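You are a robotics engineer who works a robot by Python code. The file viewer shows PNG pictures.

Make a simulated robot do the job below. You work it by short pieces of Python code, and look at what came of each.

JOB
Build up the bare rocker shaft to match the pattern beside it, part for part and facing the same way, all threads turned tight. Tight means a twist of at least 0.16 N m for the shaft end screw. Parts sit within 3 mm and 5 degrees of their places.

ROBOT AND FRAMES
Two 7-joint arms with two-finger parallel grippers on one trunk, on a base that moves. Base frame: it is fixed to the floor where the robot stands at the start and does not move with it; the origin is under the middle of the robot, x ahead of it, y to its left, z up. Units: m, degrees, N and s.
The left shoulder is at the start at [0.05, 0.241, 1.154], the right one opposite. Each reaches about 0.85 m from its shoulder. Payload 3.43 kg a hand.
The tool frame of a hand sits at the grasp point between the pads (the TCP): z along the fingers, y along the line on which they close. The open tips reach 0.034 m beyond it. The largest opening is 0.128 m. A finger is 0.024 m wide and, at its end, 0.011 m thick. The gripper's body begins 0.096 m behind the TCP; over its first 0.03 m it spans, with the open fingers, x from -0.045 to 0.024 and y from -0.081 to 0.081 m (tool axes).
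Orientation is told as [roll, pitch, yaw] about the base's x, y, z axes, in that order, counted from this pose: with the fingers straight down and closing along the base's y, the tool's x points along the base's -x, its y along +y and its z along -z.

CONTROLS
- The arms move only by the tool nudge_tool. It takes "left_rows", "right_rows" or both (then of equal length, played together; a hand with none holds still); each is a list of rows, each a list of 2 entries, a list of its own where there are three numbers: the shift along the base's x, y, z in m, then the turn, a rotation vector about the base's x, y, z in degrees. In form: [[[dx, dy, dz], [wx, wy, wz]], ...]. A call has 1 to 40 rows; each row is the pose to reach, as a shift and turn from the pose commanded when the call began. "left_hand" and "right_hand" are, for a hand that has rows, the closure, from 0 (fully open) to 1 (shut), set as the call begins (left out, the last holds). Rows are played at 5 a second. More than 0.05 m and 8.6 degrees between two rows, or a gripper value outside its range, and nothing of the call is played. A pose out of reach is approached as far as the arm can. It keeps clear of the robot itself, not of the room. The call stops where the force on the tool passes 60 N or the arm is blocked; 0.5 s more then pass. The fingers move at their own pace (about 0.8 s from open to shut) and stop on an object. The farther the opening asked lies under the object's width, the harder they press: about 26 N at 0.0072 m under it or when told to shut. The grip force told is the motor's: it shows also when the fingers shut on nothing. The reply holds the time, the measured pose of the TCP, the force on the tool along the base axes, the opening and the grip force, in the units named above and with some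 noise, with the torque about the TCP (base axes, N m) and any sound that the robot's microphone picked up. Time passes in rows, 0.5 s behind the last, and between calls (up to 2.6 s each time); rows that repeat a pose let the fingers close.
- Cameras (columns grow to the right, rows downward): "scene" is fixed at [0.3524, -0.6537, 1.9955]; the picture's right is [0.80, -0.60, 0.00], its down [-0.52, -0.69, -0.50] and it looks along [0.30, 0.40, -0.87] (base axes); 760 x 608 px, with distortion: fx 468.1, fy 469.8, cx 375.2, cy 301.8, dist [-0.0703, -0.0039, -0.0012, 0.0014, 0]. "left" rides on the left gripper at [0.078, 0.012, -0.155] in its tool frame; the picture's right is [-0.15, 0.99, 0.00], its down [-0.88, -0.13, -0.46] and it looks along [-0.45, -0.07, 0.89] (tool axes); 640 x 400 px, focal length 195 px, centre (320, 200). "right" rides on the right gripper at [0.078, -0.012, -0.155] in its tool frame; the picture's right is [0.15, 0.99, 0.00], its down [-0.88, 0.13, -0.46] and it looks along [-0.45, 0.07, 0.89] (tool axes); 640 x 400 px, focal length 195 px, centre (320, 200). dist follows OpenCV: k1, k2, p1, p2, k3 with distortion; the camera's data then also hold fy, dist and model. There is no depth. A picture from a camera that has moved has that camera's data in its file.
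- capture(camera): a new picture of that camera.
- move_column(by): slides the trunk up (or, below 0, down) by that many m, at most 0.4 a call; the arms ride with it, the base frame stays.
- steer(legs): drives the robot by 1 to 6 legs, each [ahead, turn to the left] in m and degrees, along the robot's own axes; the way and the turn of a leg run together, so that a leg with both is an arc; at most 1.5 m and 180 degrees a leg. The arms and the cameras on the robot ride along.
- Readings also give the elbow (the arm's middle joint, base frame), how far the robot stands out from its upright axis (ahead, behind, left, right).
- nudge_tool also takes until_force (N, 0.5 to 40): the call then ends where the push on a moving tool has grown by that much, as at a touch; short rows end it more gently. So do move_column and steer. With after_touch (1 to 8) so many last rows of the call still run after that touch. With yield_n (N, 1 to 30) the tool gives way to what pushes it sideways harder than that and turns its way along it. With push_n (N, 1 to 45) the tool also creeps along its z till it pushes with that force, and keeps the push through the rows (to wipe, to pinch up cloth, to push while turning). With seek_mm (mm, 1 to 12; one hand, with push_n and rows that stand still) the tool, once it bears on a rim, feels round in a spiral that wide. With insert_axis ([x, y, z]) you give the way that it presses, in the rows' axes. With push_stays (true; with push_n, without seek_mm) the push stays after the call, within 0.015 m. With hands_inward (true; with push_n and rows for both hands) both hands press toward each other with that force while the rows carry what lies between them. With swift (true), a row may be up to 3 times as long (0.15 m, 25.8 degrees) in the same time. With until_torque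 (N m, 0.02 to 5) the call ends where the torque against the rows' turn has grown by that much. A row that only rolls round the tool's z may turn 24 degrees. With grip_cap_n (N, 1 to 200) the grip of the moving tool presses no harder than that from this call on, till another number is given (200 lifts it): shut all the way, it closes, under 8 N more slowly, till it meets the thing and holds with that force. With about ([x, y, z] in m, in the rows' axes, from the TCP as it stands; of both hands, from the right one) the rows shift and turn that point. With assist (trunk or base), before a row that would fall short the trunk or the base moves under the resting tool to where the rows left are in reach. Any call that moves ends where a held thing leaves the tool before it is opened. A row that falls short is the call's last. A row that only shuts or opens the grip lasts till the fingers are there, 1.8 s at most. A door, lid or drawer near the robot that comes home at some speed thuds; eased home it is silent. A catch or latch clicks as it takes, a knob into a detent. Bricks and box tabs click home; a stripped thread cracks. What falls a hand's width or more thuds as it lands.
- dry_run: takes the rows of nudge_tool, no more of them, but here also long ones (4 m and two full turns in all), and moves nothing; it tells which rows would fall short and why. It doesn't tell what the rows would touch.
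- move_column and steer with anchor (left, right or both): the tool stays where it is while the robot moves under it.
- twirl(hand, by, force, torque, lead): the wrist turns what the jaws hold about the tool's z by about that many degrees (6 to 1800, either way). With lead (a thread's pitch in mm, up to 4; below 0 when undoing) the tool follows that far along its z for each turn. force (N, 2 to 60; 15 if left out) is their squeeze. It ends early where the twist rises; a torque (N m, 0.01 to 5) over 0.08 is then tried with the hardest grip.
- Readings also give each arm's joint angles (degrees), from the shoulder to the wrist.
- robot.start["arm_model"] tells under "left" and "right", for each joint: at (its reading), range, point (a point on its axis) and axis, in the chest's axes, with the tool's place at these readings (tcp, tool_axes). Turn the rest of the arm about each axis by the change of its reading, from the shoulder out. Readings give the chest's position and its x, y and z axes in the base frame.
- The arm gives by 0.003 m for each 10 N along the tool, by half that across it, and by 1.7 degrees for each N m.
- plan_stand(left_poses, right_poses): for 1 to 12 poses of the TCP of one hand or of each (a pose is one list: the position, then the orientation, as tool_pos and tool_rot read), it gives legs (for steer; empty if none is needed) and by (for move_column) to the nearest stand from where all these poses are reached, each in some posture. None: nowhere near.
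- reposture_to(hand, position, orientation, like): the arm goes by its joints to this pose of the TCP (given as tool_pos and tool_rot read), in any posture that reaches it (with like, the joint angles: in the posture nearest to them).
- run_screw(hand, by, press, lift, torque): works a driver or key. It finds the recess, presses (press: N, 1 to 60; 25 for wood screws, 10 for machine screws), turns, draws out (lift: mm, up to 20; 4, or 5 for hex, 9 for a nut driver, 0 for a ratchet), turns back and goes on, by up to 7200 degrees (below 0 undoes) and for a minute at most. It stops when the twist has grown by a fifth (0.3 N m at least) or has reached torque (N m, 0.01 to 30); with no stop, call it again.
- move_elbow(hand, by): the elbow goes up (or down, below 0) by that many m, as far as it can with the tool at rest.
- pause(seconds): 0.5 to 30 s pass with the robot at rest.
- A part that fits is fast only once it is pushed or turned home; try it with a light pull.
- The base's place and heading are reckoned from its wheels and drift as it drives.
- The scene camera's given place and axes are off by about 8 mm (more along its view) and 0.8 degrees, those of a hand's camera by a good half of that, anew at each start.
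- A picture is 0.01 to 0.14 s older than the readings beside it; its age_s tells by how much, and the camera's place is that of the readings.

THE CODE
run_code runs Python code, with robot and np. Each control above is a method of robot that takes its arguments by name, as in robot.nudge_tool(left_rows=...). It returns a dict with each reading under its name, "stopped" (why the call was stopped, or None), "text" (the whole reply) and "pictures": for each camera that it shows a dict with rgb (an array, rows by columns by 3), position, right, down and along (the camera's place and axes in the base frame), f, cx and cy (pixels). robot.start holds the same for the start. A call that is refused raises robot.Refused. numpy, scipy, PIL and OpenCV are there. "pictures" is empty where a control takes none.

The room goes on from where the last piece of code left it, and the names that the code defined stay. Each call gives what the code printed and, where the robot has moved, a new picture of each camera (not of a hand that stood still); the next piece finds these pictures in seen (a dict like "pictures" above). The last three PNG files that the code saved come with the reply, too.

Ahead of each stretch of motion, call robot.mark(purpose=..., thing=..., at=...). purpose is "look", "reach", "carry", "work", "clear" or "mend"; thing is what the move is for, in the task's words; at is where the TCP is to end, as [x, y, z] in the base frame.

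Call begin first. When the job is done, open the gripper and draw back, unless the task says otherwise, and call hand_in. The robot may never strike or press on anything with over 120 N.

Request:
begin()

```text
The code runs in /workdir/runs/start0.
time_s: 0.0
left_tool_pos: [0.1685, 0.2543, 1.2535]
left_tool_rot: [0.0, 0.0, -0.1]
left_contact_force: [-0.4, 0.2, 0.4]
left_moment: [0.02, 0.03, 0.0]
left_grip_width: 0.128
left_gripper_force: 0.1
left_joint angles: [17.9, 131.2, 43.4, 116.0, -19.4, 111.6, -127.6]
left_elbow: [-0.0004, 0.4671, 1.3647]
right_tool_pos: [0.3032, 0.0325, 1.2328]
right_tool_rot: [0.0, 0.0, 0.0]
right_contact_force: [0.1, -0.3, 0.4]
right_moment: [0.0, -0.02, 0.03]
right_grip_width: 0.1278
right_gripper_force: 0.0
right_joint angles: [123.4, 2.3, -66.8, 81.6, -56.9, 115.2, -86.0]
right_elbow: [0.3059, -0.2353, 1.3313]
trunk travel left (down, up): [-0.325, 0.076]
robot x, y, heading: [-0.0003, -0.0015, 0.0]
stands out: [0.371, 0.28, 0.539, 0.301]
chest position: [0.0009, 0.0004, 1.1539]
chest axes: [[1.0, 0.0, 0.0], [0.0, 1.0, 0.0], [0.0, 0.0, 1.0]]
at 0 s; pictures: scene, right, left
```

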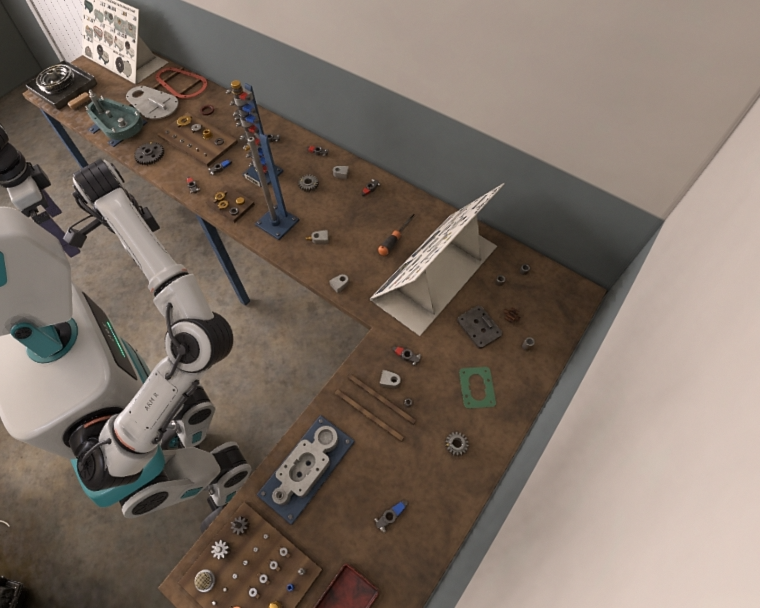

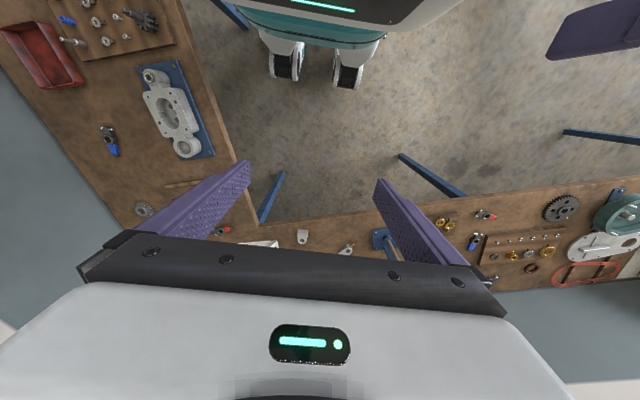

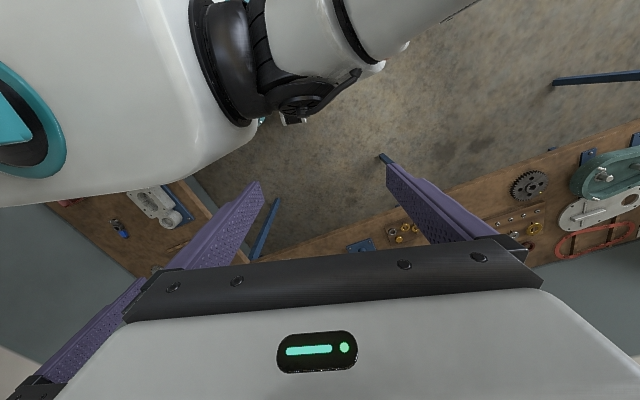

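```python
import cv2, json
from PIL import Image
S=robot.start
print(S.keys())
for k,v in S['pictures'].items():
    print(k,{a:(b if a!='rgb' else b.shape) for a,b in v.items()})
print(S['arm_model'])
def crop(p,x0,y0,x1,y1,s,name):
    im=p['rgb'] if isinstance(p,dict) else p
    c=im[y0:y1,x0:x1]
    c=cv2.resize(c,None,fx=s,fy=s,interpolation=cv2.INTER_CUBIC)
    Image.fromarray(c).save(name)
sc=S['pictures']['scene']
crop(sc,170,60,430,310,4,'a.png')
crop(sc,205,70,315,250,7,'b.png')
```

```text
dict_keys(['stopped', 'text', 'time_s', 'left_tool_pos', 'left_tool_rot', 'left_contact_force', 'left_moment', 'left_grip_width', 'left_gripper_force', 'left_joint angles', 'left_elbow', 'right_tool_pos', 'right_tool_rot', 'right_contact_force', 'right_moment', 'right_grip_width', 'right_gripper_force', 'right_joint angles', 'right_elbow', 'trunk travel left (down, up)', 'robot x, y, heading', 'stands out', 'chest position', 'chest axes', 'pictures', 'arm_model'])
scene {'position': array([ 0.3524, -0.6537,  1.9955]), 'right': array([ 0.7983, -0.6022,  0.    ]), 'down': array([-0.523 , -0.6934, -0.4956]), 'along': array([ 0.2985,  0.3957, -0.8685]), 'f': 468.1, 'cx': 375.2, 'cy': 301.8, 'fy': 469.8, 'dist': array([-0.0703, -0.0039, -0.0012,  0.0014,  0.    ]), 'model': 'radial', 'age_s': 0.044, 'rgb': (608, 760, 3)}
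right {'position': array([0.2262, 0.0209, 1.3893]), 'right': array([-1.471e-01,  9.891e-01,  2.000e-04]), 'down': array([0.8804, 0.1308, 0.4557]), 'along': array([ 0.4507,  0.0672, -0.8901]), 'f': 195.2, 'cx': 320.0, 'cy': 200.0, 'age_s': 0.029, 'rgb': (400, 640, 3)}
left {'position': array([0.0907, 0.2659, 1.411 ]), 'right': array([ 1.469e-01,  9.891e-01, -3.000e-04]), 'down': array([ 0.8807, -0.1306,  0.4554]), 'along': array([ 0.4503, -0.0672, -0.8904]), 'f': 195.2, 'cx': 320.0, 'cy': 200.0, 'age_s': 0.018, 'rgb': (400, 640, 3)}
{'left': {'at': [17.91, 131.22, 43.43, 115.98, -19.39, 111.61, -127.58], 'range': [[-66.0, 170.0], [-23.0, 147.0], [-147.0, 147.0], [2.0, 144.0], [-164.0, 164.0], [-115.0, 115.0], [-172.0, 172.0]], 'point': [[0.05, 0.1768, 0.0], [0.05, 0.2412, 0.0], [0.0312, 0.3111, 0.0583], [-0.0022, 0.4653, 0.2087], [0.0533, 0.4041, 0.2616], [0.169, 0.2539, 0.3368], [0.169, 0.2538, 0.2818]], 'axis': [[0.0, -1.0, 0.0], [0.9516, 0.0, 0.3075], [0.2026, -0.7522, -0.627], [0.8221, 0.4785, -0.3085], [-0.5671, 0.7366, -0.3685], [0.7924, 0.61, 0.0001], [-0.0001, 0.0001, 1.0]], 'slides': [False, False, False, False, False, False, False], 'tcp': [0.169, 0.2538, 0.1008], 'tool_axes': [[-1.0, -0.0002, -0.0001], [-0.0002, 1.0, -0.0001], [0.0001, -0.0001, -1.0]]}, 'right': {'at': [123.45, 2.32, -66.82, 81.64, -56.92, 115.16, -86.03], 'range': [[-66.0, 170.0], [-23.0, 147.0], [-147.0, 147.0], [2.0, 144.0], [-164.0, 164.0], [-115.0, 115.0], [-172.0, 172.0]], 'point': [[0.05, -0.1767, 0.0], [0.05, -0.2411, 0.0], [0.1275, -0.2449, 0.0512], [0.3047, -0.2353, 0.1777], [0.3158, -0.1521, 0.2284], [0.303, 0.032, 0.3152], [0.303, 0.0321, 0.2602]], 'axis': [[0.0, -1.0, 0.0], [0.5512, 0.0, -0.8344], [0.8337, -0.0405, 0.5507], [-0.52, -0.3933, 0.7582], [-0.0627, 0.9029, 0.4253], [-0.9976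, -0.0691, -0.0002], [0.0002, 0.0001, -1.0]], 'slides': [False, False, False, False, False, False, False], 'tcp': [0.303, 0.0321, 0.0792], 'tool_axes': [[-1.0, 0.0, -0.0002], [0.0, 1.0, 0.0001], [0.0002, 0.0001, -1.0]]}}
at 0 s; pictures: a.png, b.png
```

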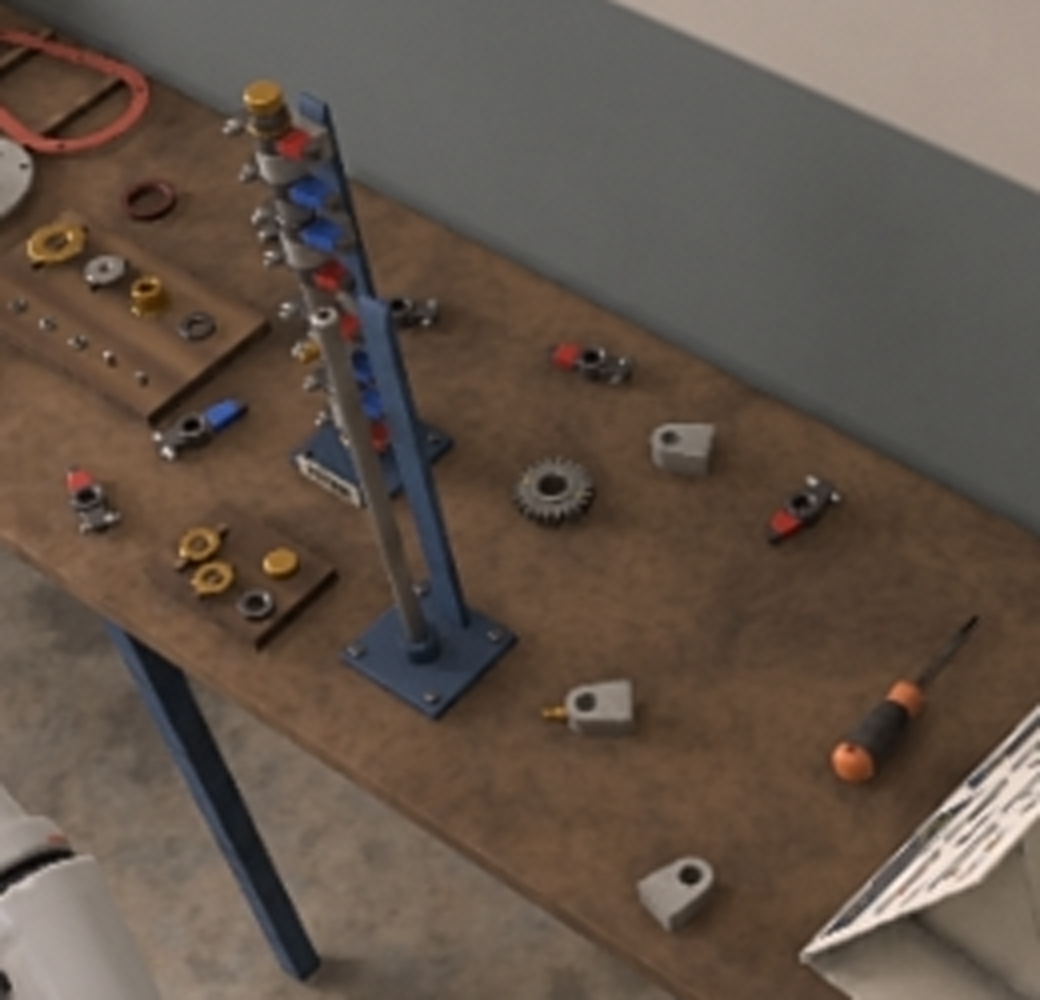

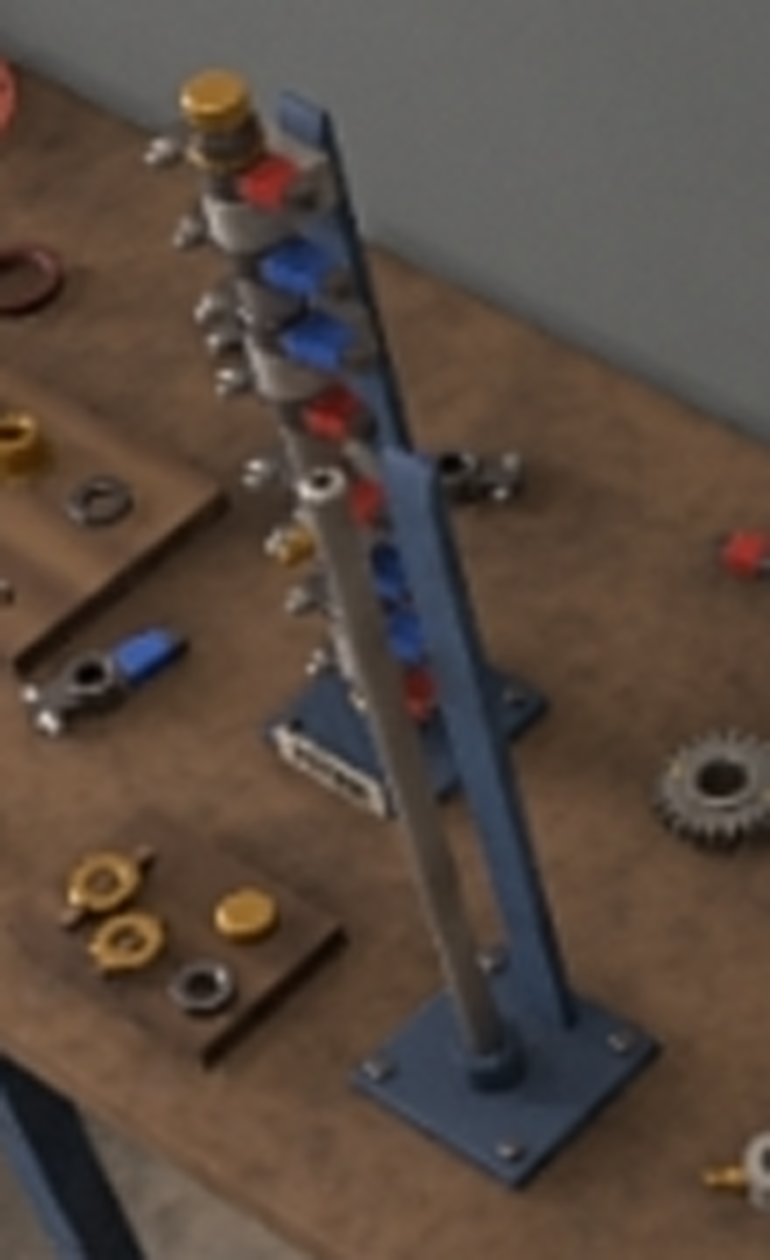

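```python
crop(sc,320,300,620,608,3.5,'a.png')
crop(sc,10,0,260,200,4.5,'b.png')
crop(S['pictures']['right'],200,170,640,320,3.2,'c.png')
```

```text
at 0 s; pictures: a.png, b.png, c.png
```

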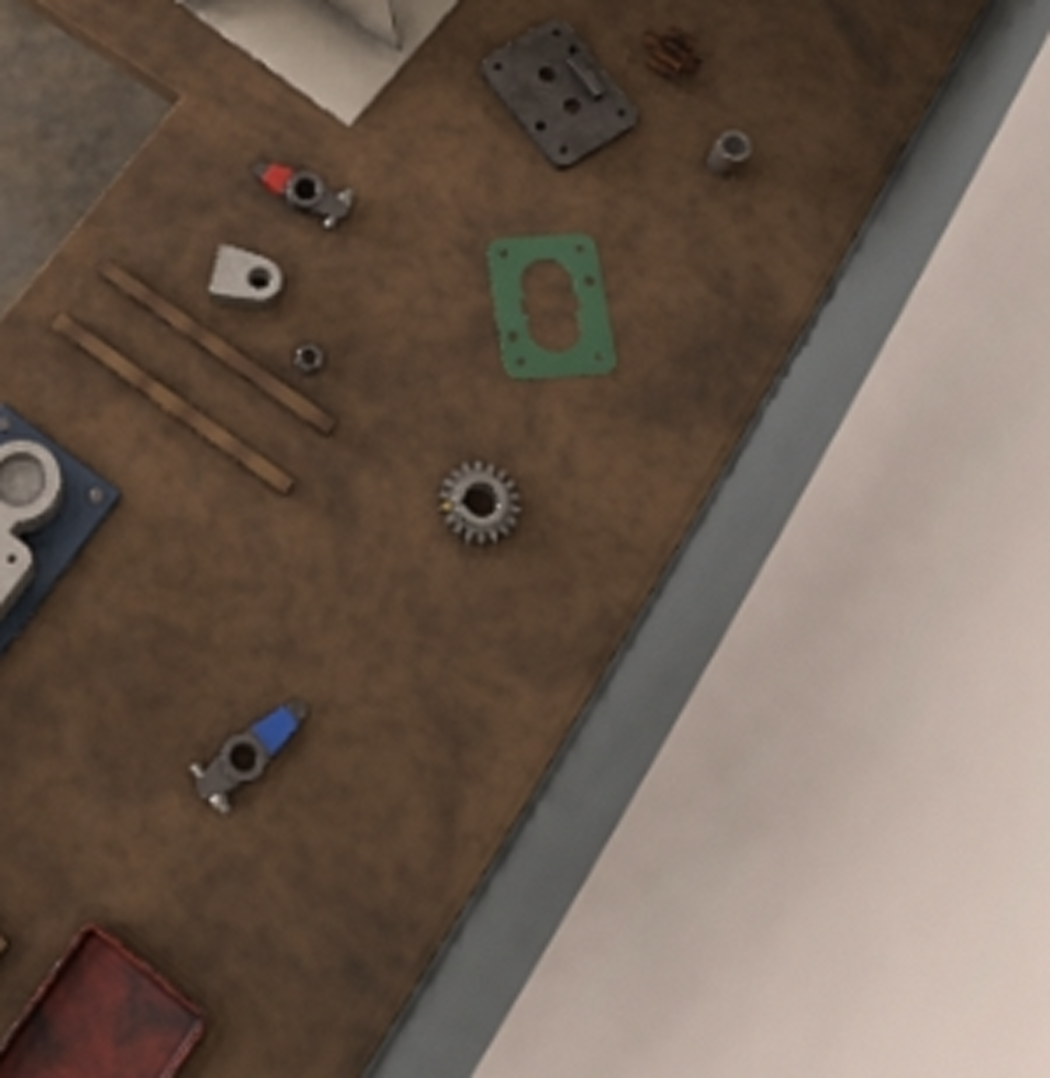

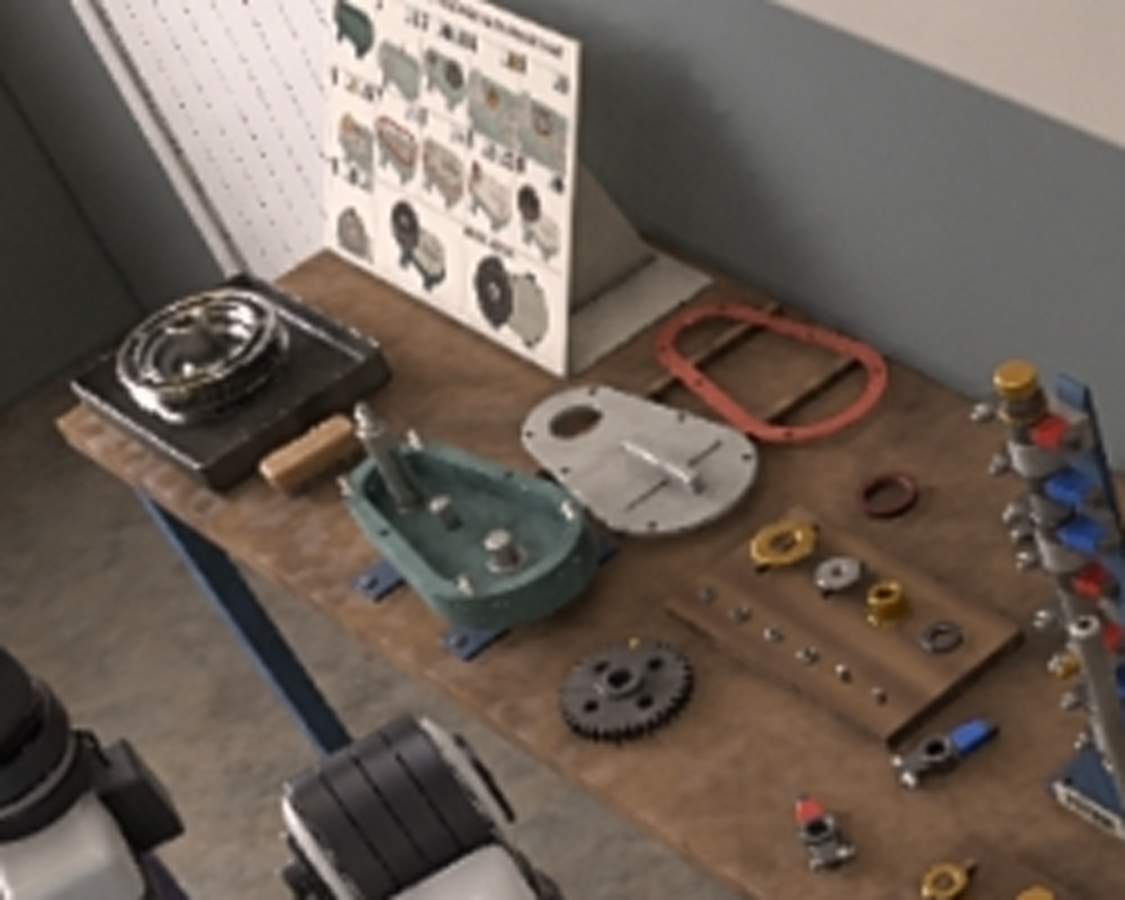

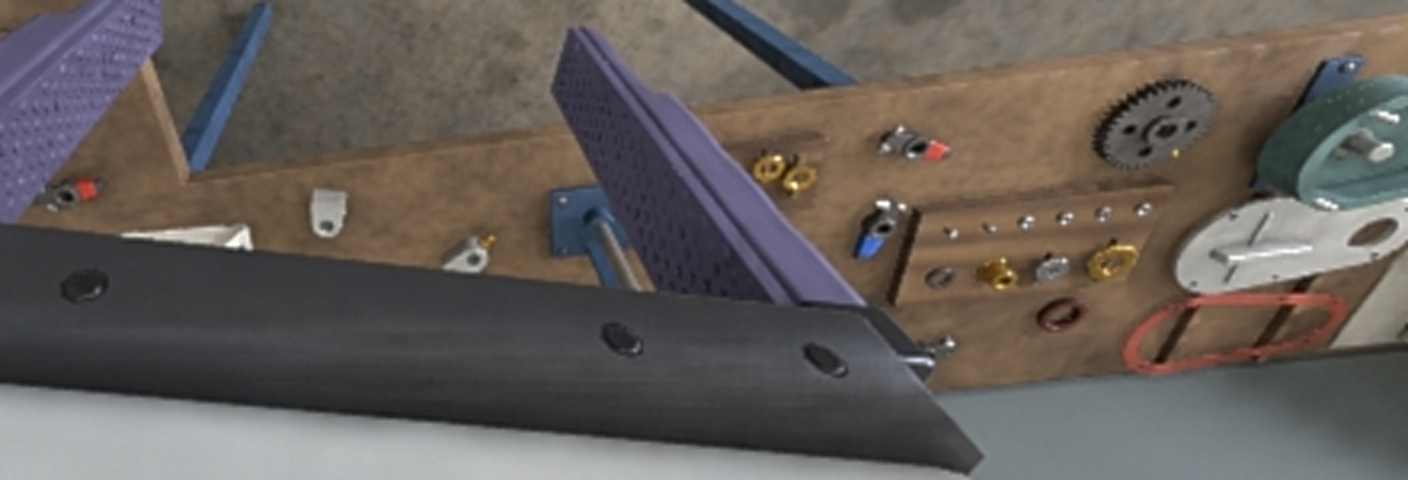

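```python
from scipy.spatial.transform import Rotation as Rot
np.set_printoptions(precision=4,suppress=True,linewidth=160)
def camR(p): return np.array([p['right'],p['down'],p['along']],float)
def ray(p,u,v):
    K=np.array([[p['f'],0,p['cx']],[0,p.get('fy',p['f']),p['cy']],[0,0,1.]])
    d=np.array(p.get('dist',np.zeros(5)),float)
    x,y=cv2.undistortPoints(np.array([[[u,v]]],float),K,d)[0,0]
    r=camR(p).T@np.array([x,y,1.])
    return np.array(p['position'],float), r/np.linalg.norm(r)
def onz(p,u,v,z):
    o,r=ray(p,u,v); return o+r*(z-o[2])/r[2]
def proj(p,P):
    P=np.atleast_2d(np.array(P,float))
    c=(P-np.array(p['position']))@camR(p).T
    x=c[:,0]/c[:,2];y=c[:,1]/c[:,2]
    k1,k2,p1,p2,k3=p.get('dist',np.zeros(5))
    r2=x*x+y*y; k=1+k1*r2+k2*r2*r2+k3*r2**3
    xd=x*k+2*p1*x*y+p2*(r2+2*x*x); yd=y*k+p1*(r2+2*y*y)+2*p2*x*y
    return np.squeeze(np.stack([p['f']*xd+p['cx'],p.get('fy',p['f'])*yd+p['cy']],1))
def tri(obs):
    A=np.zeros((3,3));b=np.zeros(3);rs=[]
    for p,u,v in obs:
        o,r=ray(p,u,v);M=np.eye(3)-np.outer(r,r);A+=M;b+=M@o;rs.append((o,M))
    X=np.linalg.solve(A,b)
    return X,[round(float(np.linalg.norm(M@(X-o))),4) for o,M in rs]
r0=S['pictures']['right'];l0=S['pictures']['left']
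def A(x,y):return 170+(x+.5)/4-.5,60+(y+.5)/4-.5
def C(x,y):return 200+(x+.5)/3.2-.5,170+(y+.5)/3.2-.5
print('ped',tri([(sc,*A(690,875)),(r0,*C(327,227))]))
print('ped oil',tri([(sc,*A(586,702)),(r0,*C(472,260))]))
print('red',tri([(sc,*A(88,495)),(r0,*C(912,146))]))
print('blue',tri([(sc,*A(192,426)),(r0,*C(884,227))]))
print('seal',tri([(sc,*A(150,200)),(r0,*C(1060,314))]))
print('corner',tri([(sc,320+180/3.5,300+97/3.5),(r0,*C(188,181))]))
print('bolt',tri([(sc,*A(430,696)),(r0,*C(564,201))]))
```

```text
ped (array([0.736 , 0.0265, 0.7716]), [0.0066, 0.0066])
ped oil (array([0.7673, 0.2197, 0.7645]), [0.0064, 0.0064])
red (array([0.5524, 0.7747, 0.6882]), [0.0038, 0.0038])
blue (array([0.6717, 0.7839, 0.7032]), [0.0, 0.0])
seal (array([0.7917, 1.1345, 0.6956]), [0.0036, 0.0036])
corner (array([ 0.7131, -0.153 ,  0.7445]), [0.0077, 0.0077])
bolt (array([0.6744, 0.3233, 0.7396]), [0.0059, 0.0059])
at 0 s; pictures: none, as the robot has not moved
```

```python
def B(x,y):return 320+(x+.5)/3.5-.5,300+(y+.5)/3.5-.5
def Bb(x,y):return 205+(x+.5)/7-.5,70+(y+.5)/7-.5
items={'ped1':A(690,875),'pedoil':A(586,702),'ped3':A(672,438),'ped4':B(260,278),
'redL':A(88,495),'blueL':A(192,426),'red2':A(592,358),'red3':A(800,502),'red4':B(305,188),'blueR':B(243,757),'hidden':A(398,305),
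'collar1':A(200,545),'collar2':A(213,578),'screw':A(281,560),'washer':A(256,602),'shaftbase':A(422,648),'gear':A(553,485),'nut':B(308,356),
'b1':A(356,652),'b2':A(430,696),'b3':A(494,635),'b4':A(422,590),'pat_c1':A(293,458),'pat_c2':A(452,441),
'edge1':A(0,545),'edge2':A(680,998),'corner':B(180,97),'cardA':(371,299),'cardB':(420,335),'cardC':(496,246),'back1':A(360,180),'back2':A(1030,530),'edgeR':(160,587),'bush':(501,279),'bush2':(526,268),'bush3':(530,343),'driver1':A(850,760),'driver2':A(975,618)}
for k,v in items.items(): print(k,onz(sc,*v,0.745))
for z in (1.05,1.1,1.15,1.2): print(z,onz(sc,*Bb(322,483),z),onz(sc,*Bb(215,92),z),onz(sc,503,184,z))
```

```text
ped1 [0.7498 0.0471 0.745 ]
pedoil [0.7784 0.2404 0.745 ]
ped3 [1.0095 0.4481 0.745 ]
ped4 [ 0.6738 -0.3152  0.745 ]
redL [0.5443 0.7181 0.745 ]
blueL [0.6613 0.7373 0.745 ]
red2 [1.0088 0.5816 0.745 ]
red3 [1.0561 0.3128 0.745 ]
red4 [ 0.752  -0.2759  0.745 ]
blueR [ 0.4433 -0.5897  0.745 ]
hidden [0.8987 0.7607 0.745 ]
collar1 [0.599  0.5986 0.745 ]
collar2 [0.5904 0.5564 0.745 ]
screw [0.6488 0.5376 0.745 ]
washer [0.6079 0.5081 0.745 ]
shaftbase [0.6979 0.3744 0.745 ]
gear [0.8901 0.4653 0.745 ]
nut [ 0.664  -0.3888  0.745 ]
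b1 [0.6504 0.4053 0.745 ]
b2 [0.6768 0.3256 0.745 ]
b3 [0.7549 0.3489 0.745 ]
b4 [0.7312 0.4305 0.745 ]
pat_c1 [0.7173 0.6414 0.745 ]
pat_c2 [0.8455 0.5692 0.745 ]
edge1 [0.4534 0.7124 0.745 ]
edge2 [ 0.6801 -0.0391  0.745 ]
corner [ 0.7197 -0.1464  0.745 ]
cardA [ 0.7778 -0.0682  0.745 ]
cardB [ 0.8201 -0.2538  0.745 ]
cardC [ 1.2296 -0.1558  0.745 ]
back1 [0.9631 0.951  0.745 ]
back2 [1.1998 0.1626 0.745 ]
edgeR [-0.0938 -0.3963  0.745 ]
bush [ 1.1512 -0.2584  0.745 ]
bush2 [ 1.2461 -0.2773  0.745 ]
bush3 [ 1.0625 -0.4704  0.745 ]
driver1 [0.9188 0.0594 0.745 ]
driver2 [1.0963 0.1138 0.745 ]
1.05 [0.716  0.4398 1.05  ] [0.806  0.7084 1.05  ] [ 1.1797 -0.1382  1.05  ]
1.1 [0.6968 0.382  1.1   ] [0.7821 0.6363 1.1   ] [ 1.136  -0.1655  1.1   ]
1.15 [0.6775 0.3241 1.15  ] [0.7581 0.5643 1.15  ] [ 1.0922 -0.1927  1.15  ]
1.2 [0.6583 0.2663 1.2   ] [0.7341 0.4923 1.2   ] [ 1.0485 -0.22    1.2   ]
at 0 s; pictures: none, as the robot has not moved
```

```python
AM=S['arm_model']
def fk(side,q,full=False):
    m=AM[side];R=np.eye(3);t=np.zeros(3);pts=[];axs=[]
    for i in range(7):
        a=np.array(m['axis'][i]);a=a/np.linalg.norm(a);p=np.array(m['point'][i])
        pts.append(R@p+t);axs.append(R@a)
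        Ri=Rot.from_rotvec(a*np.radians(q[i]-m['at'][i])).as_matrix()
        t=t+R@(p-Ri@p);R=R@Ri
    P=R@np.array(m['tcp'])+t; Rt=R@np.array(m['tool_axes']).T
    return (P,Rt,np.array(pts),np.array(axs)) if full else (P,Rt)
for s in('left','right'):
    P,Rt,pts,axs=fk(s,[0]*7,True);print(s,P,'\n',Rt,'\n',pts,'\n',axs)
print('legs',onz(sc,245,302,0),onz(r0,400,157,0),onz(r0,281,173,0),onz(r0,564,132,0),onz(r0,243,27,0),onz(sc,205,530,0))
for uv in [(285,82),(348,90),(270,75),(362,85)]: print('wheel',onz(r0,*uv,0.1))
for uv in [(260,10),(320,45),(385,35),(430,15)]: print('base',onz(r0,*uv,0.3),onz(r0,*uv,0.6),onz(r0,*uv,0.9))
crop(r0,0,0,440,260,3,'a.png')
crop(sc,0,120,300,560,2.6,'b.png')
crop(l0,30,150,640,290,2.4,'c.png')
```

```text
left [ 0.0498  0.2412 -0.846 ] 
 [[-1.     -0.     -0.0001]
 [-0.      1.      0.    ]
 [ 0.0001  0.     -1.    ]] 
 [[ 0.05    0.1768  0.    ]
 [ 0.05    0.2412  0.    ]
 [ 0.05    0.2412 -0.0929]
 [ 0.07    0.2413 -0.31  ]
 [ 0.05    0.2412 -0.406 ]
 [ 0.0499  0.2412 -0.61  ]
 [ 0.0499  0.2412 -0.665 ]] 
 [[ 0.     -1.      0.    ]
 [ 1.      0.     -0.    ]
 [ 0.      0.      1.    ]
 [-0.0001 -1.      0.0001]
 [ 0.0002  0.0002  1.    ]
 [-0.     -1.      0.0001]
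 [ 0.0001 -0.      1.    ]]
right [ 0.0497 -0.2411 -0.8459] 
 [[-1.     -0.0001  0.    ]
 [-0.0001  1.      0.    ]
 [-0.      0.     -1.    ]] 
 [[ 0.05   -0.1767  0.    ]
 [ 0.05   -0.2411  0.    ]
 [ 0.05   -0.2411 -0.093 ]
 [ 0.07   -0.2411 -0.31  ]
 [ 0.0499 -0.2411 -0.406 ]
 [ 0.0499 -0.2411 -0.6099]
 [ 0.0498 -0.2411 -0.6649]] 
 [[ 0.     -1.      0.    ]
 [-1.      0.      0.    ]
 [-0.0001 -0.     -1.    ]
 [-0.     -1.      0.0001]
 [-0.     -0.     -1.    ]
 [ 0.     -1.     -0.    ]
 [ 0.      0.     -1.    ]]
legs [0.5239 0.6417 0.    ] [0.5018 0.6434 0.    ] [ 0.7485 -0.1956  0.    ] [0.1734 1.6877 0.    ] [-0.0653 -0.4503 -0.    ] [-0.1185 -0.164   0.    ]
wheel [ 0.1652 -0.1884  0.1   ]
wheel [0.1514 0.1731 0.1   ]
wheel [ 0.144  -0.2735  0.1   ]
wheel [0.1153 0.2468 0.1   ]
base [-0.0687 -0.2765  0.3   ] [ 0.0125 -0.1946  0.6   ] [ 0.0937 -0.1127  0.9   ]
base [ 0.0101 -0.011   0.3   ] [ 0.0696 -0.0022  0.6   ] [0.1291 0.0066 0.9   ]
base [-0.0663  0.2652  0.3   ] [0.0142 0.1979 0.6   ] [0.0948 0.1306 0.9   ]
base [-0.1583  0.4334  0.3   ] [-0.0524  0.3198  0.6   ] [0.0535 0.2062 0.9   ]
at 0 s; pictures: a.png, b.png, c.png
```

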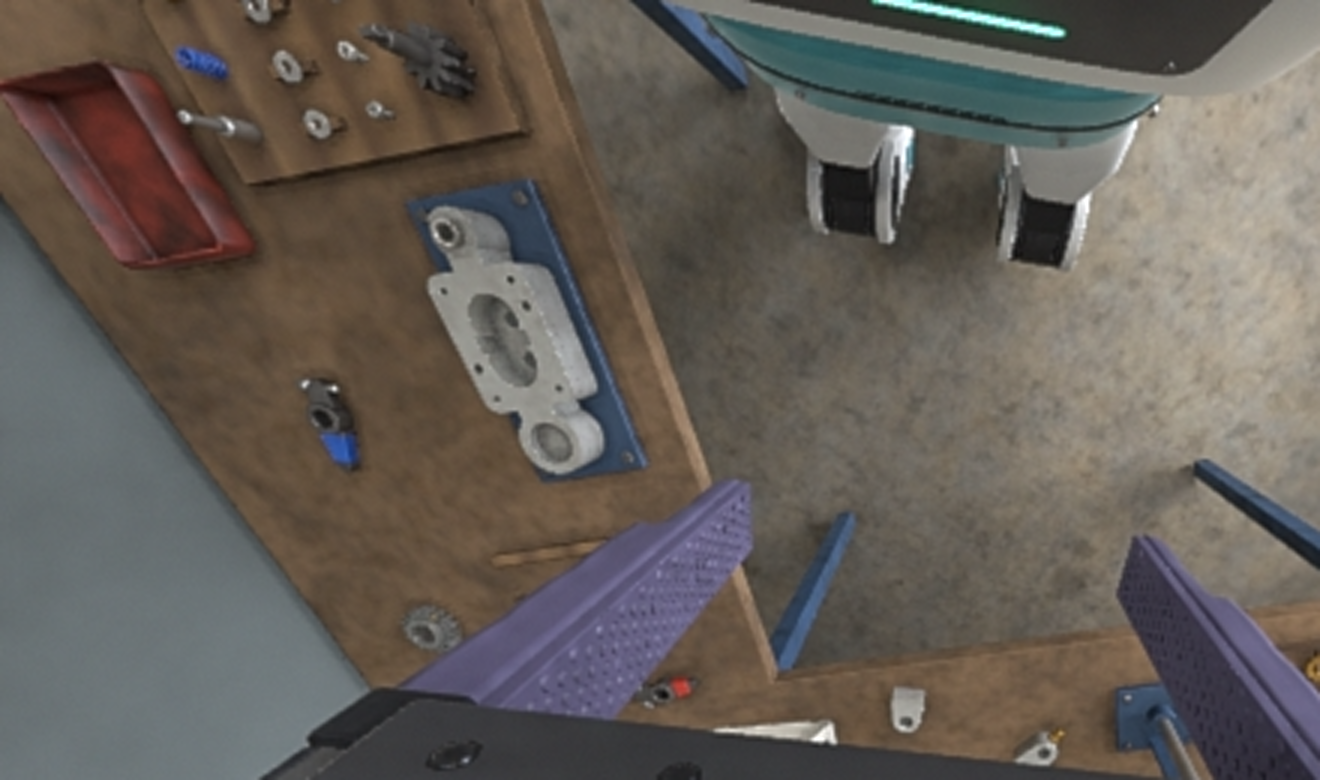

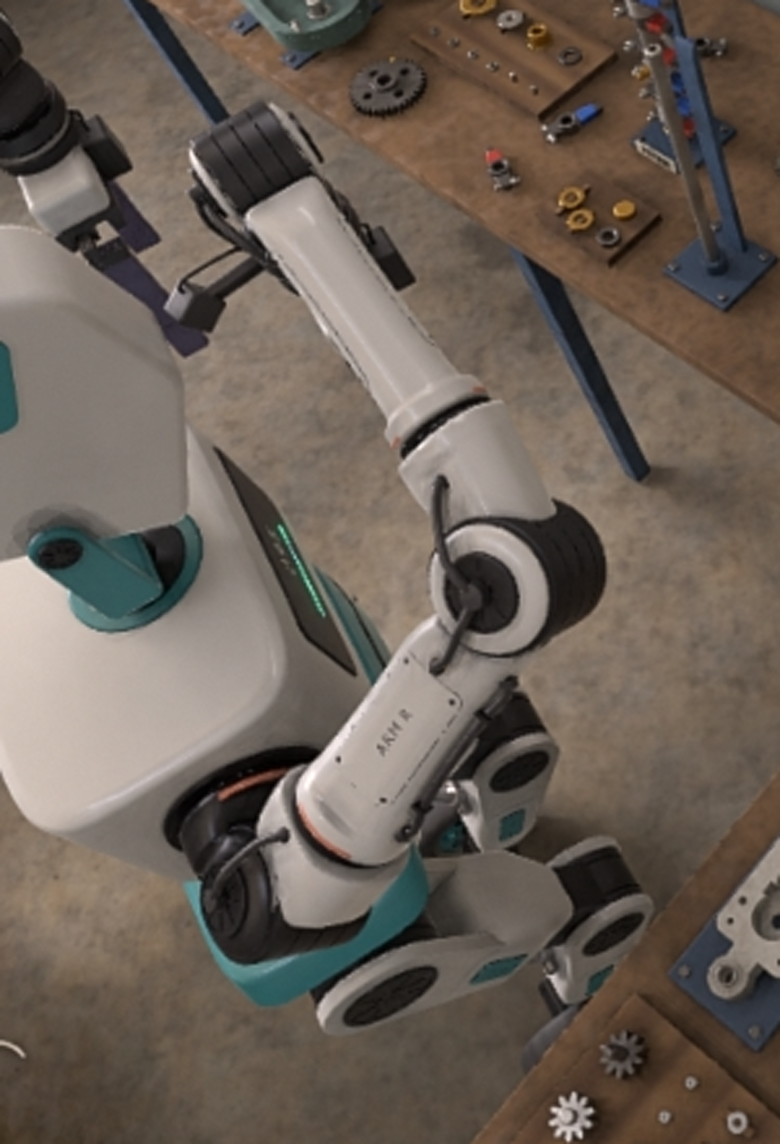

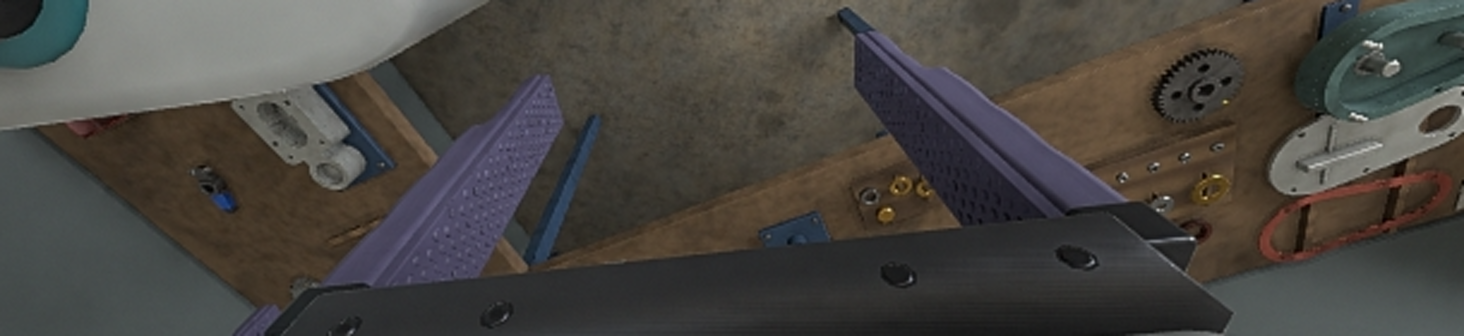

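```python
from scipy.spatial.transform import Slerp
from scipy.optimize import least_squares
from scipy.interpolate import PchipInterpolator
R0=np.diag([-1.,1,-1])
def rpy2R(r): return Rot.from_euler('xyz',r,degrees=True).as_matrix()@R0
def R2rpy(R): return Rot.from_matrix(R@R0.T).as_euler('xyz',degrees=True)
def ori(psi,th,roll=0):
    p,t=np.radians([psi,th])
    z=np.array([np.sin(t)*np.cos(p),np.sin(t)*np.sin(p),-np.cos(t)]);x=np.array([np.cos(t)*np.cos(p),np.cos(t)*np.sin(p),np.sin(t)])
    return np.array([x,np.cross(z,x),z]).T@Rot.from_euler('z',roll,degrees=True).as_matrix()
HB=17.2
def Rz(a): return Rot.from_euler('z',a,degrees=True).as_matrix()
def W(u,v,z): return Rz(HB)@np.array([u,v,z])
def UV(P): return Rz(-HB)@np.array(P,float)
def ik(side,P,R,q0,chest=None,w=0.02,it=60,qref=None):
    # chest=(pos,Rc)
    if chest is not None:
        P=chest[1].T@(P-chest[0]);R=chest[1].T@R
    rg=np.array(AM[side]['range']);q=np.array(q0,float)
    for k in range(it):
        p,Rt,pts,axs=fk(side,q,True)
        e=np.r_[P-p,0.25*Rot.from_matrix(R@Rt.T).as_rotvec()]
        if np.linalg.norm(e)<2e-4 and k>3:break
        J=np.vstack([np.cross(axs,p-pts).T,0.25*axs.T])
        mid=rg.mean(1);half=(rg[:,1]-rg[:,0])/2;x=(q-mid)/half
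        act=np.ones(7,bool)
        for _ in range(3):
            Ja=J*act
            Ji=Ja.T@np.linalg.inv(Ja@Ja.T+w*w*np.eye(6))
            dq=Ji@e+(np.eye(7)-Ji@Ja)@(act*(-0.1*x**5))*(k<it-10)
            bad=((q<=rg[:,0]+1e-6)&(dq<0))|((q>=rg[:,1]-1e-6)&(dq>0))
            if not (bad&act).any():break
            act&=~bad
        dq=np.degrees(dq);m=np.abs(dq).max()
        if m>15:dq*=15/m
        q=np.clip(q+dq,rg[:,0],rg[:,1])
    p,Rt,pts,axs=fk(side,q,True)
    err=np.linalg.norm(np.r_[P-p,0.25*Rot.from_matrix(R@Rt.T).as_rotvec()])
    return q,err,(pts if chest is None else pts@chest[1].T+chest[0])
last=S
def pose(side,r=None):
    r=r or last
    return np.array(r[side+'_tool_pos']),rpy2R(r[side+'_tool_rot'])
def path(P0,Ra,wps,step=0.04,astep=7.5,n=None):
    Ps=[P0]+[np.array(w[0],float) for w in wps];Rs=[Ra]+[w[1] for w in wps]
    c=[max(np.linalg.norm(Ps[i+1]-Ps[i])/step,np.degrees(Rot.from_matrix(Rs[i+1]@Rs[i].T).magnitude())/astep,1e-3) for i in range(len(wps))]
    T=np.r_[0,np.cumsum(c)]
    f=PchipInterpolator(T,np.array(Ps)) if len(wps)>1 else (lambda t:Ps[0]+(Ps[1]-Ps[0])*t/T[-1])
    sl=Slerp(T,Rot.from_matrix(np.array(Rs)))
    N=n or max(1,int(np.ceil(T[-1])))
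    while True:
        ts=np.linspace(0,T[-1],N+1)
        out=[(np.array(f(t)),sl(min(t,T[-1])).as_matrix()) for t in ts]
        ok=all(np.linalg.norm(out[i+1][0]-out[i][0])<0.049 and np.degrees(Rot.from_matrix(out[i+1][1]@out[i][1].T).magnitude())<8.5 for i in range(N))
        if ok:return out[1:]
        N+=1
def torows(P0,Ra,pl): return [[[float(x) for x in (p-P0)],[float(x) for x in Rot.from_matrix(R@Ra.T).as_rotvec(degrees=True)]] for p,R in pl]
def sim(side,pl,q0,chest,verbose=True):
    q=np.array(q0);out=[]
    for i,(p,R) in enumerate(pl):
        q,e,pts=ik(side,p,R,q,chest);out.append((q,e,pts))
        if verbose and (i%3==0 or i==len(pl)-1 or e>0.003):print(i,np.round(q),round(e,3),'elbow',np.round(UV(pts[3]),2))
    return out
ch=(W(0.36,0.15,1.154),Rz(HB))
Pl,Rl=pose('left');Pl2=ch[0]+Rz(HB)@(Pl-np.array([0,0,1.154]));Rl2=Rz(HB)@Rl
for mid in (HB-90,):
    pl=path(Pl2,Rl2,[(W(0.68,0.40,1.2),ori(mid,20)),(W(0.78,0.37,1.10),ori(HB-15,65)),(W(0.80,0.37,0.90),ori(HB-15,70)),(W(0.75,0.39,0.78),ori(HB-15,50))])
    o=sim('left',pl,S['left_joint angles'],ch)
```

```text
0 [  16.  131.   41.  115.  -20.  110. -122.] 0.0 elbow [0.36 0.62 1.36]
3 [  11.  132.   36.  112.  -23.  106. -107.] 0.0 elbow [0.38 0.61 1.37]
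6 [  7. 132.  31. 109. -24. 100. -91.] 0.0 elbow [0.4  0.61 1.37]
9 [  4. 132.  27. 108. -24.  94. -73.] 0.0 elbow [0.41 0.62 1.37]
12 [  4. 129.  24. 110. -26.  84. -54.] 0.0 elbow [0.41 0.63 1.35]
15 [ 13. 120.  16. 121. -35.  66. -35.] 0.0 elbow [0.39 0.66 1.32]
18 [ 24. 119.   2. 134. -52.  44. -10.] 0.0 elbow [0.37 0.66 1.3 ]
21 [ 18. 111.   3. 144. -97.  38.  41.] 0.015 elbow [0.4  0.68 1.26]
22 [   6.  109.   11.  144. -110.   40.   55.] 0.032 elbow [0.42 0.68 1.26]
23 [  -6.  108.   18.  144. -123.   41.   67.] 0.044 elbow [0.44 0.68 1.25]
24 [ -20.  102.   23.  144. -138.   41.   70.] 0.047 elbow [0.45 0.69 1.22]
25 [ -50.   98.   37.  144. -164.   40.   81.] 0.042 elbow [0.46 0.7  1.18]
26 [ -66.   95.   49.  144. -164.   40.   77.] 0.041 elbow [0.46 0.7  1.16]
27 [ -66.   94.   45.  144. -164.   39.   75.] 0.061 elbow [0.45 0.7  1.16]
28 [ -66.   94.   40.  140. -164.   34.   74.] 0.076 elbow [0.45 0.7  1.15]
29 [ -66.   99.   36.  138. -164.   36.   77.] 0.074 elbow [0.47 0.7  1.16]
30 [ -66.  101.   30.  136. -164.   35.   78.] 0.072 elbow [0.48 0.69 1.17]
31 [ -66.  102.   25.  135. -164.   33.   78.] 0.071 elbow [0.48 0.69 1.17]
at 0 s; pictures: none, as the robot has not moved
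```

```python
def iks(side,P,R,chest,n=40,seed=0):
    rg=np.array(AM[side]['range']);rs=np.random.RandomState(seed);sol=[]
    for i in range(n):
        q,e,pts=ik(side,P,R,rg[:,0]+(rg[:,1]-rg[:,0])*rs.rand(7),chest,it=80)
        if e<0.002 and not any(np.abs(q-s[0]).max()<20 for s in sol): sol.append((q,float(np.min(np.minimum(q-rg[:,0],rg[:,1]-q))),pts))
    return sorted(sol,key=lambda s:-s[1])
ch=(W(0.28,0.15,1.154),Rz(HB))
for nm,P,R in [('look hi',W(0.78,0.37,1.08),ori(HB-10,75)),('look lo',W(0.78,0.37,0.88),ori(HB-10,70)),('tray',W(0.73,0.38,0.79),ori(HB-20,50)),('top',W(0.777,0.15,1.14),ori(HB-20,50)),('bot',W(0.777,0.15,0.79),ori(HB-20,50)),('topside',W(0.777,0.15,1.14),ori(HB-90,50)),('botside',W(0.777,0.15,0.79),ori(HB-90,50))]:
    print(nm)
    for q,m,pts in iks('left',P,R,ch)[:4]: print('  ',np.round(q),round(m),np.round(UV(pts[3]),2))
```

```text
look hi
   [  18.   35.   -9.  144. -161.   77.   28.] 0 [0.43 0.56 0.92]
   [ 19. -15.  11. 144.  10. -90. 158.] 0 [0.45 0.31 0.88]
   [  25.   54.  -21.  144.   19.  -70. -132.] 0 [0.43 0.64 0.99]
   [-35. 123.  25. 144.   4. -56. -64.] 0 [0.44 0.65 1.29]
look lo
   [ 51.  66. -91. 128. -24. -55. -82.] 16 [0.44 0.67 1.06]
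   [ 31.  64. -68. 128. -22. -52. -92.] 16 [0.41 0.66 1.03]
   [   8.   56.  -41.  128.  -17.  -47. -110.] 16 [0.37 0.64 0.97]
   [  -8.   34.  -16.  128.   -2.  -43. -146.] 16 [0.31 0.56 0.89]
tray
   [  49.   70.  -92.  125.   -2.  -40. -101.] 19 [0.42 0.68 1.07]
   [   2.   60.  -37.  125.   13.  -42. -135.] 19 [0.35 0.65 0.99]
   [  30.   69.  -71.  125.    3.  -40. -112.] 19 [0.4  0.67 1.05]
   [-14.   7.   7. 125.  27. -65. 157.] 15 [0.27 0.43 0.85]
top
   [ 120.   26.  -94.  116. -110.   72.   77.] 28 [0.58 0.51 1.3 ]
   [  94.   22.  -67.  116. -124.   94.   66.] 21 [0.62 0.49 1.18]
   [ 149.   17. -124.  116.  -97.   43.   85.] 21 [0.49 0.47 1.41]
   [  90.   21.  -63.  116.   54.  -97. -116.] 18 [0.63 0.48 1.16]
bot
   [  43.   25.  -80.  108.    2.  -68. -113.] 36 [0.53 0.5  0.95]
   [  22.   16.  -56.  108.   -4.  -67. -137.] 35 [0.45 0.46 0.88]
   [ -6. -23. -17. 108. -15. -58. 167.] 0 [0.32 0.26 0.87]
   [ 101.   -2. -147.  108. -164.   56.  140.] 0 [0.64 0.37 1.2 ]
topside
   [102.  35. -83.  87. -50.  64. -40.] 51 [0.59 0.55 1.21]
   [ 88.  31. -62.  87. -66.  75. -33.] 40 [0.6  0.54 1.16]
   [ 75.  21. -39.  87. -83.  90. -28.] 25 [0.62 0.49 1.09]
   [ 80.  26. -49.  87. 105. -83. 150.] 22 [0.61 0.52 1.12]
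botside
   [ 67.  31. -93.  78. -58.  40. -70.] 54 [0.58 0.54 1.04]
   [ 50.  29. -65.  78. -82.  55. -63.] 52 [0.55 0.52 0.98]
   [ 44.  26. -56.  78.  92. -60. 118.] 49 [0.54 0.51 0.96]
   [  78.   29. -111.   78.  -36.   33.  -82.] 36 [0.6  0.53 1.09]
at 0 s; pictures: none, as the robot has not moved
```

```python
def chest(r=None):
    r=r or last
    return (np.array(r['chest position']),np.array(r['chest axes']).T)
ch=chest()
for nm,P,R in [('pre',W(0.66,0.36,1.06),ori(HB,80)),('look hi',W(0.80,0.36,1.05),ori(HB,80)),('look lo',W(0.80,0.36,0.86),ori(HB,75)),('tray',W(0.73,0.38,0.79),ori(HB,50)),('top',W(0.777,0.15,1.14),ori(HB,50)),('bot',W(0.777,0.15,0.79),ori(HB,50)),('topside',W(0.777,0.15,1.14),ori(HB-90,50))]:
    print(nm)
    for q,m,pts in iks('left',P,R,ch)[:5]: print('  ',np.round(q),round(m),np.round(UV(pts[3]),2))
import inspect
print([a for a in dir(robot) if not a.startswith('_')])
```

```text
pre
   [ -3. 119. -30. 119. -22. -43. -38.] 25 [0.23 0.47 1.29]
   [ -15.   56.   29.  119.   22.  -43. -141.] 25 [0.17 0.47 0.99]
   [ 22.  10.  43. 119.  26. -69. 156.] 16 [0.26 0.24 0.88]
   [-17. 134. -29. 119. -27. -50. -16.] 13 [0.26 0.41 1.35]
   [ 49. -10.  65. 119.  15. -82. 123.] 13 [0.34 0.11 0.96]
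look hi
   [  57.   75.  -60.   86.    8.  -27. -103.] 58 [0.29 0.47 1.11]
   [  42.   72.  -40.   86.   14.  -28. -116.] 56 [0.29 0.47 1.08]
   [  27.   55.   -6.   86.   24.  -34. -149.] 23 [0.29 0.43 1.  ]
   [ 39.  15.  36.  86.  21. -52. 151.] 21 [0.34 0.24 0.93]
   [ 62.  -4.  67.  86.   8. -60. 115.] 19 [0.39 0.13 1.02]
look lo
   [ 51.  64. -77.  68. -35. -23. -55.] 66 [0.32 0.44 1.06]
   [ 32.  59. -45.  68. -25. -18. -82.] 66 [0.3  0.43 1.01]
   [ 38.   4.  56.  68.  32. -40. 116.] 27 [0.32 0.19 0.92]
   [  80.   61. -123.   68.  -37.  -31.  -30.] 24 [0.35 0.42 1.11]
   [ 69.  -1. 106.  68.  12. -53.  73.] 22 [0.4  0.14 1.04]
tray
   [  62.   71.  -93.   76.   30.  -20. -109.] 54 [0.3  0.46 1.1 ]
   [  33.   68.  -52.   76.   38.  -26. -132.] 40 [0.28 0.46 1.05]
   [  20.   62.  -29.   76.   39.  -32. -146.] 26 [0.27 0.45 1.01]
   [ 42.   1.  65.  76.   1. -62. 126.] 24 [0.33 0.17 0.93]
   [  43.   70.  -67.   76. -144.   24.   56.] 20 [0.29 0.46 1.07]
top
   [  94.   46.  -70.   78.   51.  -78. -134.] 37 [0.4  0.35 1.18]
   [  87.   43.  -59.   78. -135.   82.   42.] 29 [0.41 0.34 1.15]
   [  80.   39.  -46.   78.   38.  -86. -143.] 29 [0.41 0.32 1.13]
   [  77.   36.  -38.   78. -147.   89.   33.] 17 [0.41 0.31 1.11]
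   [  69.   24.  -16.   78.   14.  -95. -160.] 12 [0.42 0.25 1.07]
bot
   [  54.   41.  -68.   69.   20.  -47. -114.] 58 [0.37 0.34 1.01]
   [  67.   42.  -92.   69.   25.  -43. -100.] 55 [0.39 0.34 1.06]
   [  34.   22.  -18.   69.    4.  -52. -148.] 24 [0.32 0.27 0.92]
   [  87.   37. -129.   69.   31.  -35.  -77.] 18 [0.42 0.3  1.13]
   [  61.   42.  -82.   69. -157.   44.   74.] 7 [0.38 0.34 1.04]
topside
['Refused', 'start']
at 0 s; pictures: none, as the robot has not moved
```

```python
Pl,Rl=W(0.73,0.37,1.04),ori(HB-3,80)
q,e,pts=ik('left',Pl,Rl,[35,72,-40,100,10,-35,-115],ch);print(q,e,UV(pts[3]))
q0=np.array(S['left_joint angles'])
for t in np.linspace(0,1,11):
    p,R=fk('left',q0+(q-q0)*t);print(round(t,1),UV(p+ch[0]),p+ch[0],R[:,2])
qlook=q
```

```text
[ 19.5716  89.2615 -32.1837 100.9269  -5.5131 -25.3953 -82.5613] 0.00017730861289165728 [0.2316 0.5056 1.1459]
0.0 [0.2376 0.1926 1.2545] [0.17   0.2543 1.2545] [-0.0004 -0.0003 -1.    ]
0.1 [0.2723 0.1517 1.2562] [0.2152 0.2255 1.2562] [ 0.0586 -0.3081 -0.9496]
0.2 [0.3166 0.1199 1.2697] [0.267  0.2081 1.2697] [ 0.1506 -0.5634 -0.8123]
0.3 [0.3719 0.1027 1.2883] [0.3249 0.2081 1.2883] [ 0.276  -0.7356 -0.6186]
0.4 [0.4369 0.1035 1.3033] [0.3868 0.2281 1.3033] [ 0.4281 -0.8074 -0.4061]
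0.5 [0.5078 0.1228 1.3067] [0.4488 0.2674 1.3067] [ 0.5932 -0.7764 -0.213 ]
0.6 [0.5787 0.1583 1.2921] [0.506  0.3223 1.2921] [ 0.7527 -0.6546 -0.0706]
0.7 [0.6426 0.206  1.256 ] [0.553  0.3868 1.256 ] [ 0.8856 -0.4644  0.0016]
0.8 [0.6926 0.2606 1.1989] [0.5846 0.4537 1.1989] [ 0.9723 -0.2337 -0.0007]
0.9 [0.7229 0.3167 1.1246] [0.597  0.5164 1.1246] [ 0.9977  0.0095 -0.0669]
1.0 [0.7301 0.3699 1.04  ] [0.588  0.5693 1.04  ] [ 0.9546  0.2417 -0.1742]
at 0 s; pictures: none, as the robot has not moved
```

```python
import pickle, copy
LOG=[]
def show(r,keys=None):
    print('t',r['time_s'],'stopped:',r['stopped'])
    for s in ('left','right'):
        print(s,r[s+'_tool_pos'],r[s+'_tool_rot'],'F',r[s+'_contact_force'],'M',r[s+'_moment'],'w',r[s+'_grip_width'],'g',r[s+'_gripper_force'],'q',r[s+'_joint angles'],'el',np.round(UV(r[s+'_elbow']),2))
    print('base',r['robot x, y, heading'],'chest',r['chest position'])
    extra=[l for l in r['text'].split('\n') if not any(l.startswith(k) for k in ('left_','right_','time_s','trunk travel','robot x','stands out','chest '))]
    print(extra)
def done(r,v=True):
    global last
    last=r;LOG.append({k:v_ for k,v_ in r.items() if k!='pictures'})
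    if v:show(r)
    return r
PICS={}
def cap(cam,name=None):
    r=robot.capture(camera=cam)
    p=dict(r['pictures'][cam]);p['cam']=cam
    p['read']={k:v for k,v in r.items() if k not in('pictures','text')}
    if name:PICS[name]=p
    return p
robot.mark(purpose='look',thing='the pattern',at=list(Pl))
r=done(robot.reposture_to(hand='left',position=[float(x) for x in Pl],orientation=[float(x) for x in R2rpy(Rl)],like=[15,65,-5,100,15,-35,-130]))
p=cap('left','L1');print({k:v for k,v in p.items() if k!='rgb'})
crop(p,160,0,480,290,3.5,'a.png')
```

```text
t 3.9 stopped: None
left [0.588, 0.5694, 1.0399] [1.5, 80.0, -164.3] F [-0.2, 0.0, 0.3] M [-0.01, -0.02, 0.01] w 0.128 g 0.1 q [-5.5, 77.5, 2.9, 100.6, 10.1, -25.6, -110.3] el [0.22 0.5  1.09]
right [0.3032, 0.0325, 1.2328] [0.0, 0.0, 0.0] F [-0.3, -0.9, 0.3] M [0.0, -0.04, 0.01] w 0.1278 g 0.1 q [123.5, 2.3, -66.8, 81.6, -56.9, 115.2, -86.0] el [ 0.22 -0.32  1.33]
base [-0.0003, -0.0015, 0.0] chest [0.0009, 0.0004, 1.1536]
[]
{'position': array([0.4547, 0.5245, 1.1424]), 'right': array([ 0.2191, -0.9655, -0.1404]), 'down': array([-0.6143, -0.0247, -0.7886]), 'along': array([ 0.758 ,  0.259 , -0.5986]), 'f': 195.2, 'cx': 320.0, 'cy': 200.0, 'age_s': 0.043, 'cam': 'left', 'read': {'stopped': None, 'taken': ''}}
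at 4 s; pictures: scene, left, a.png
```

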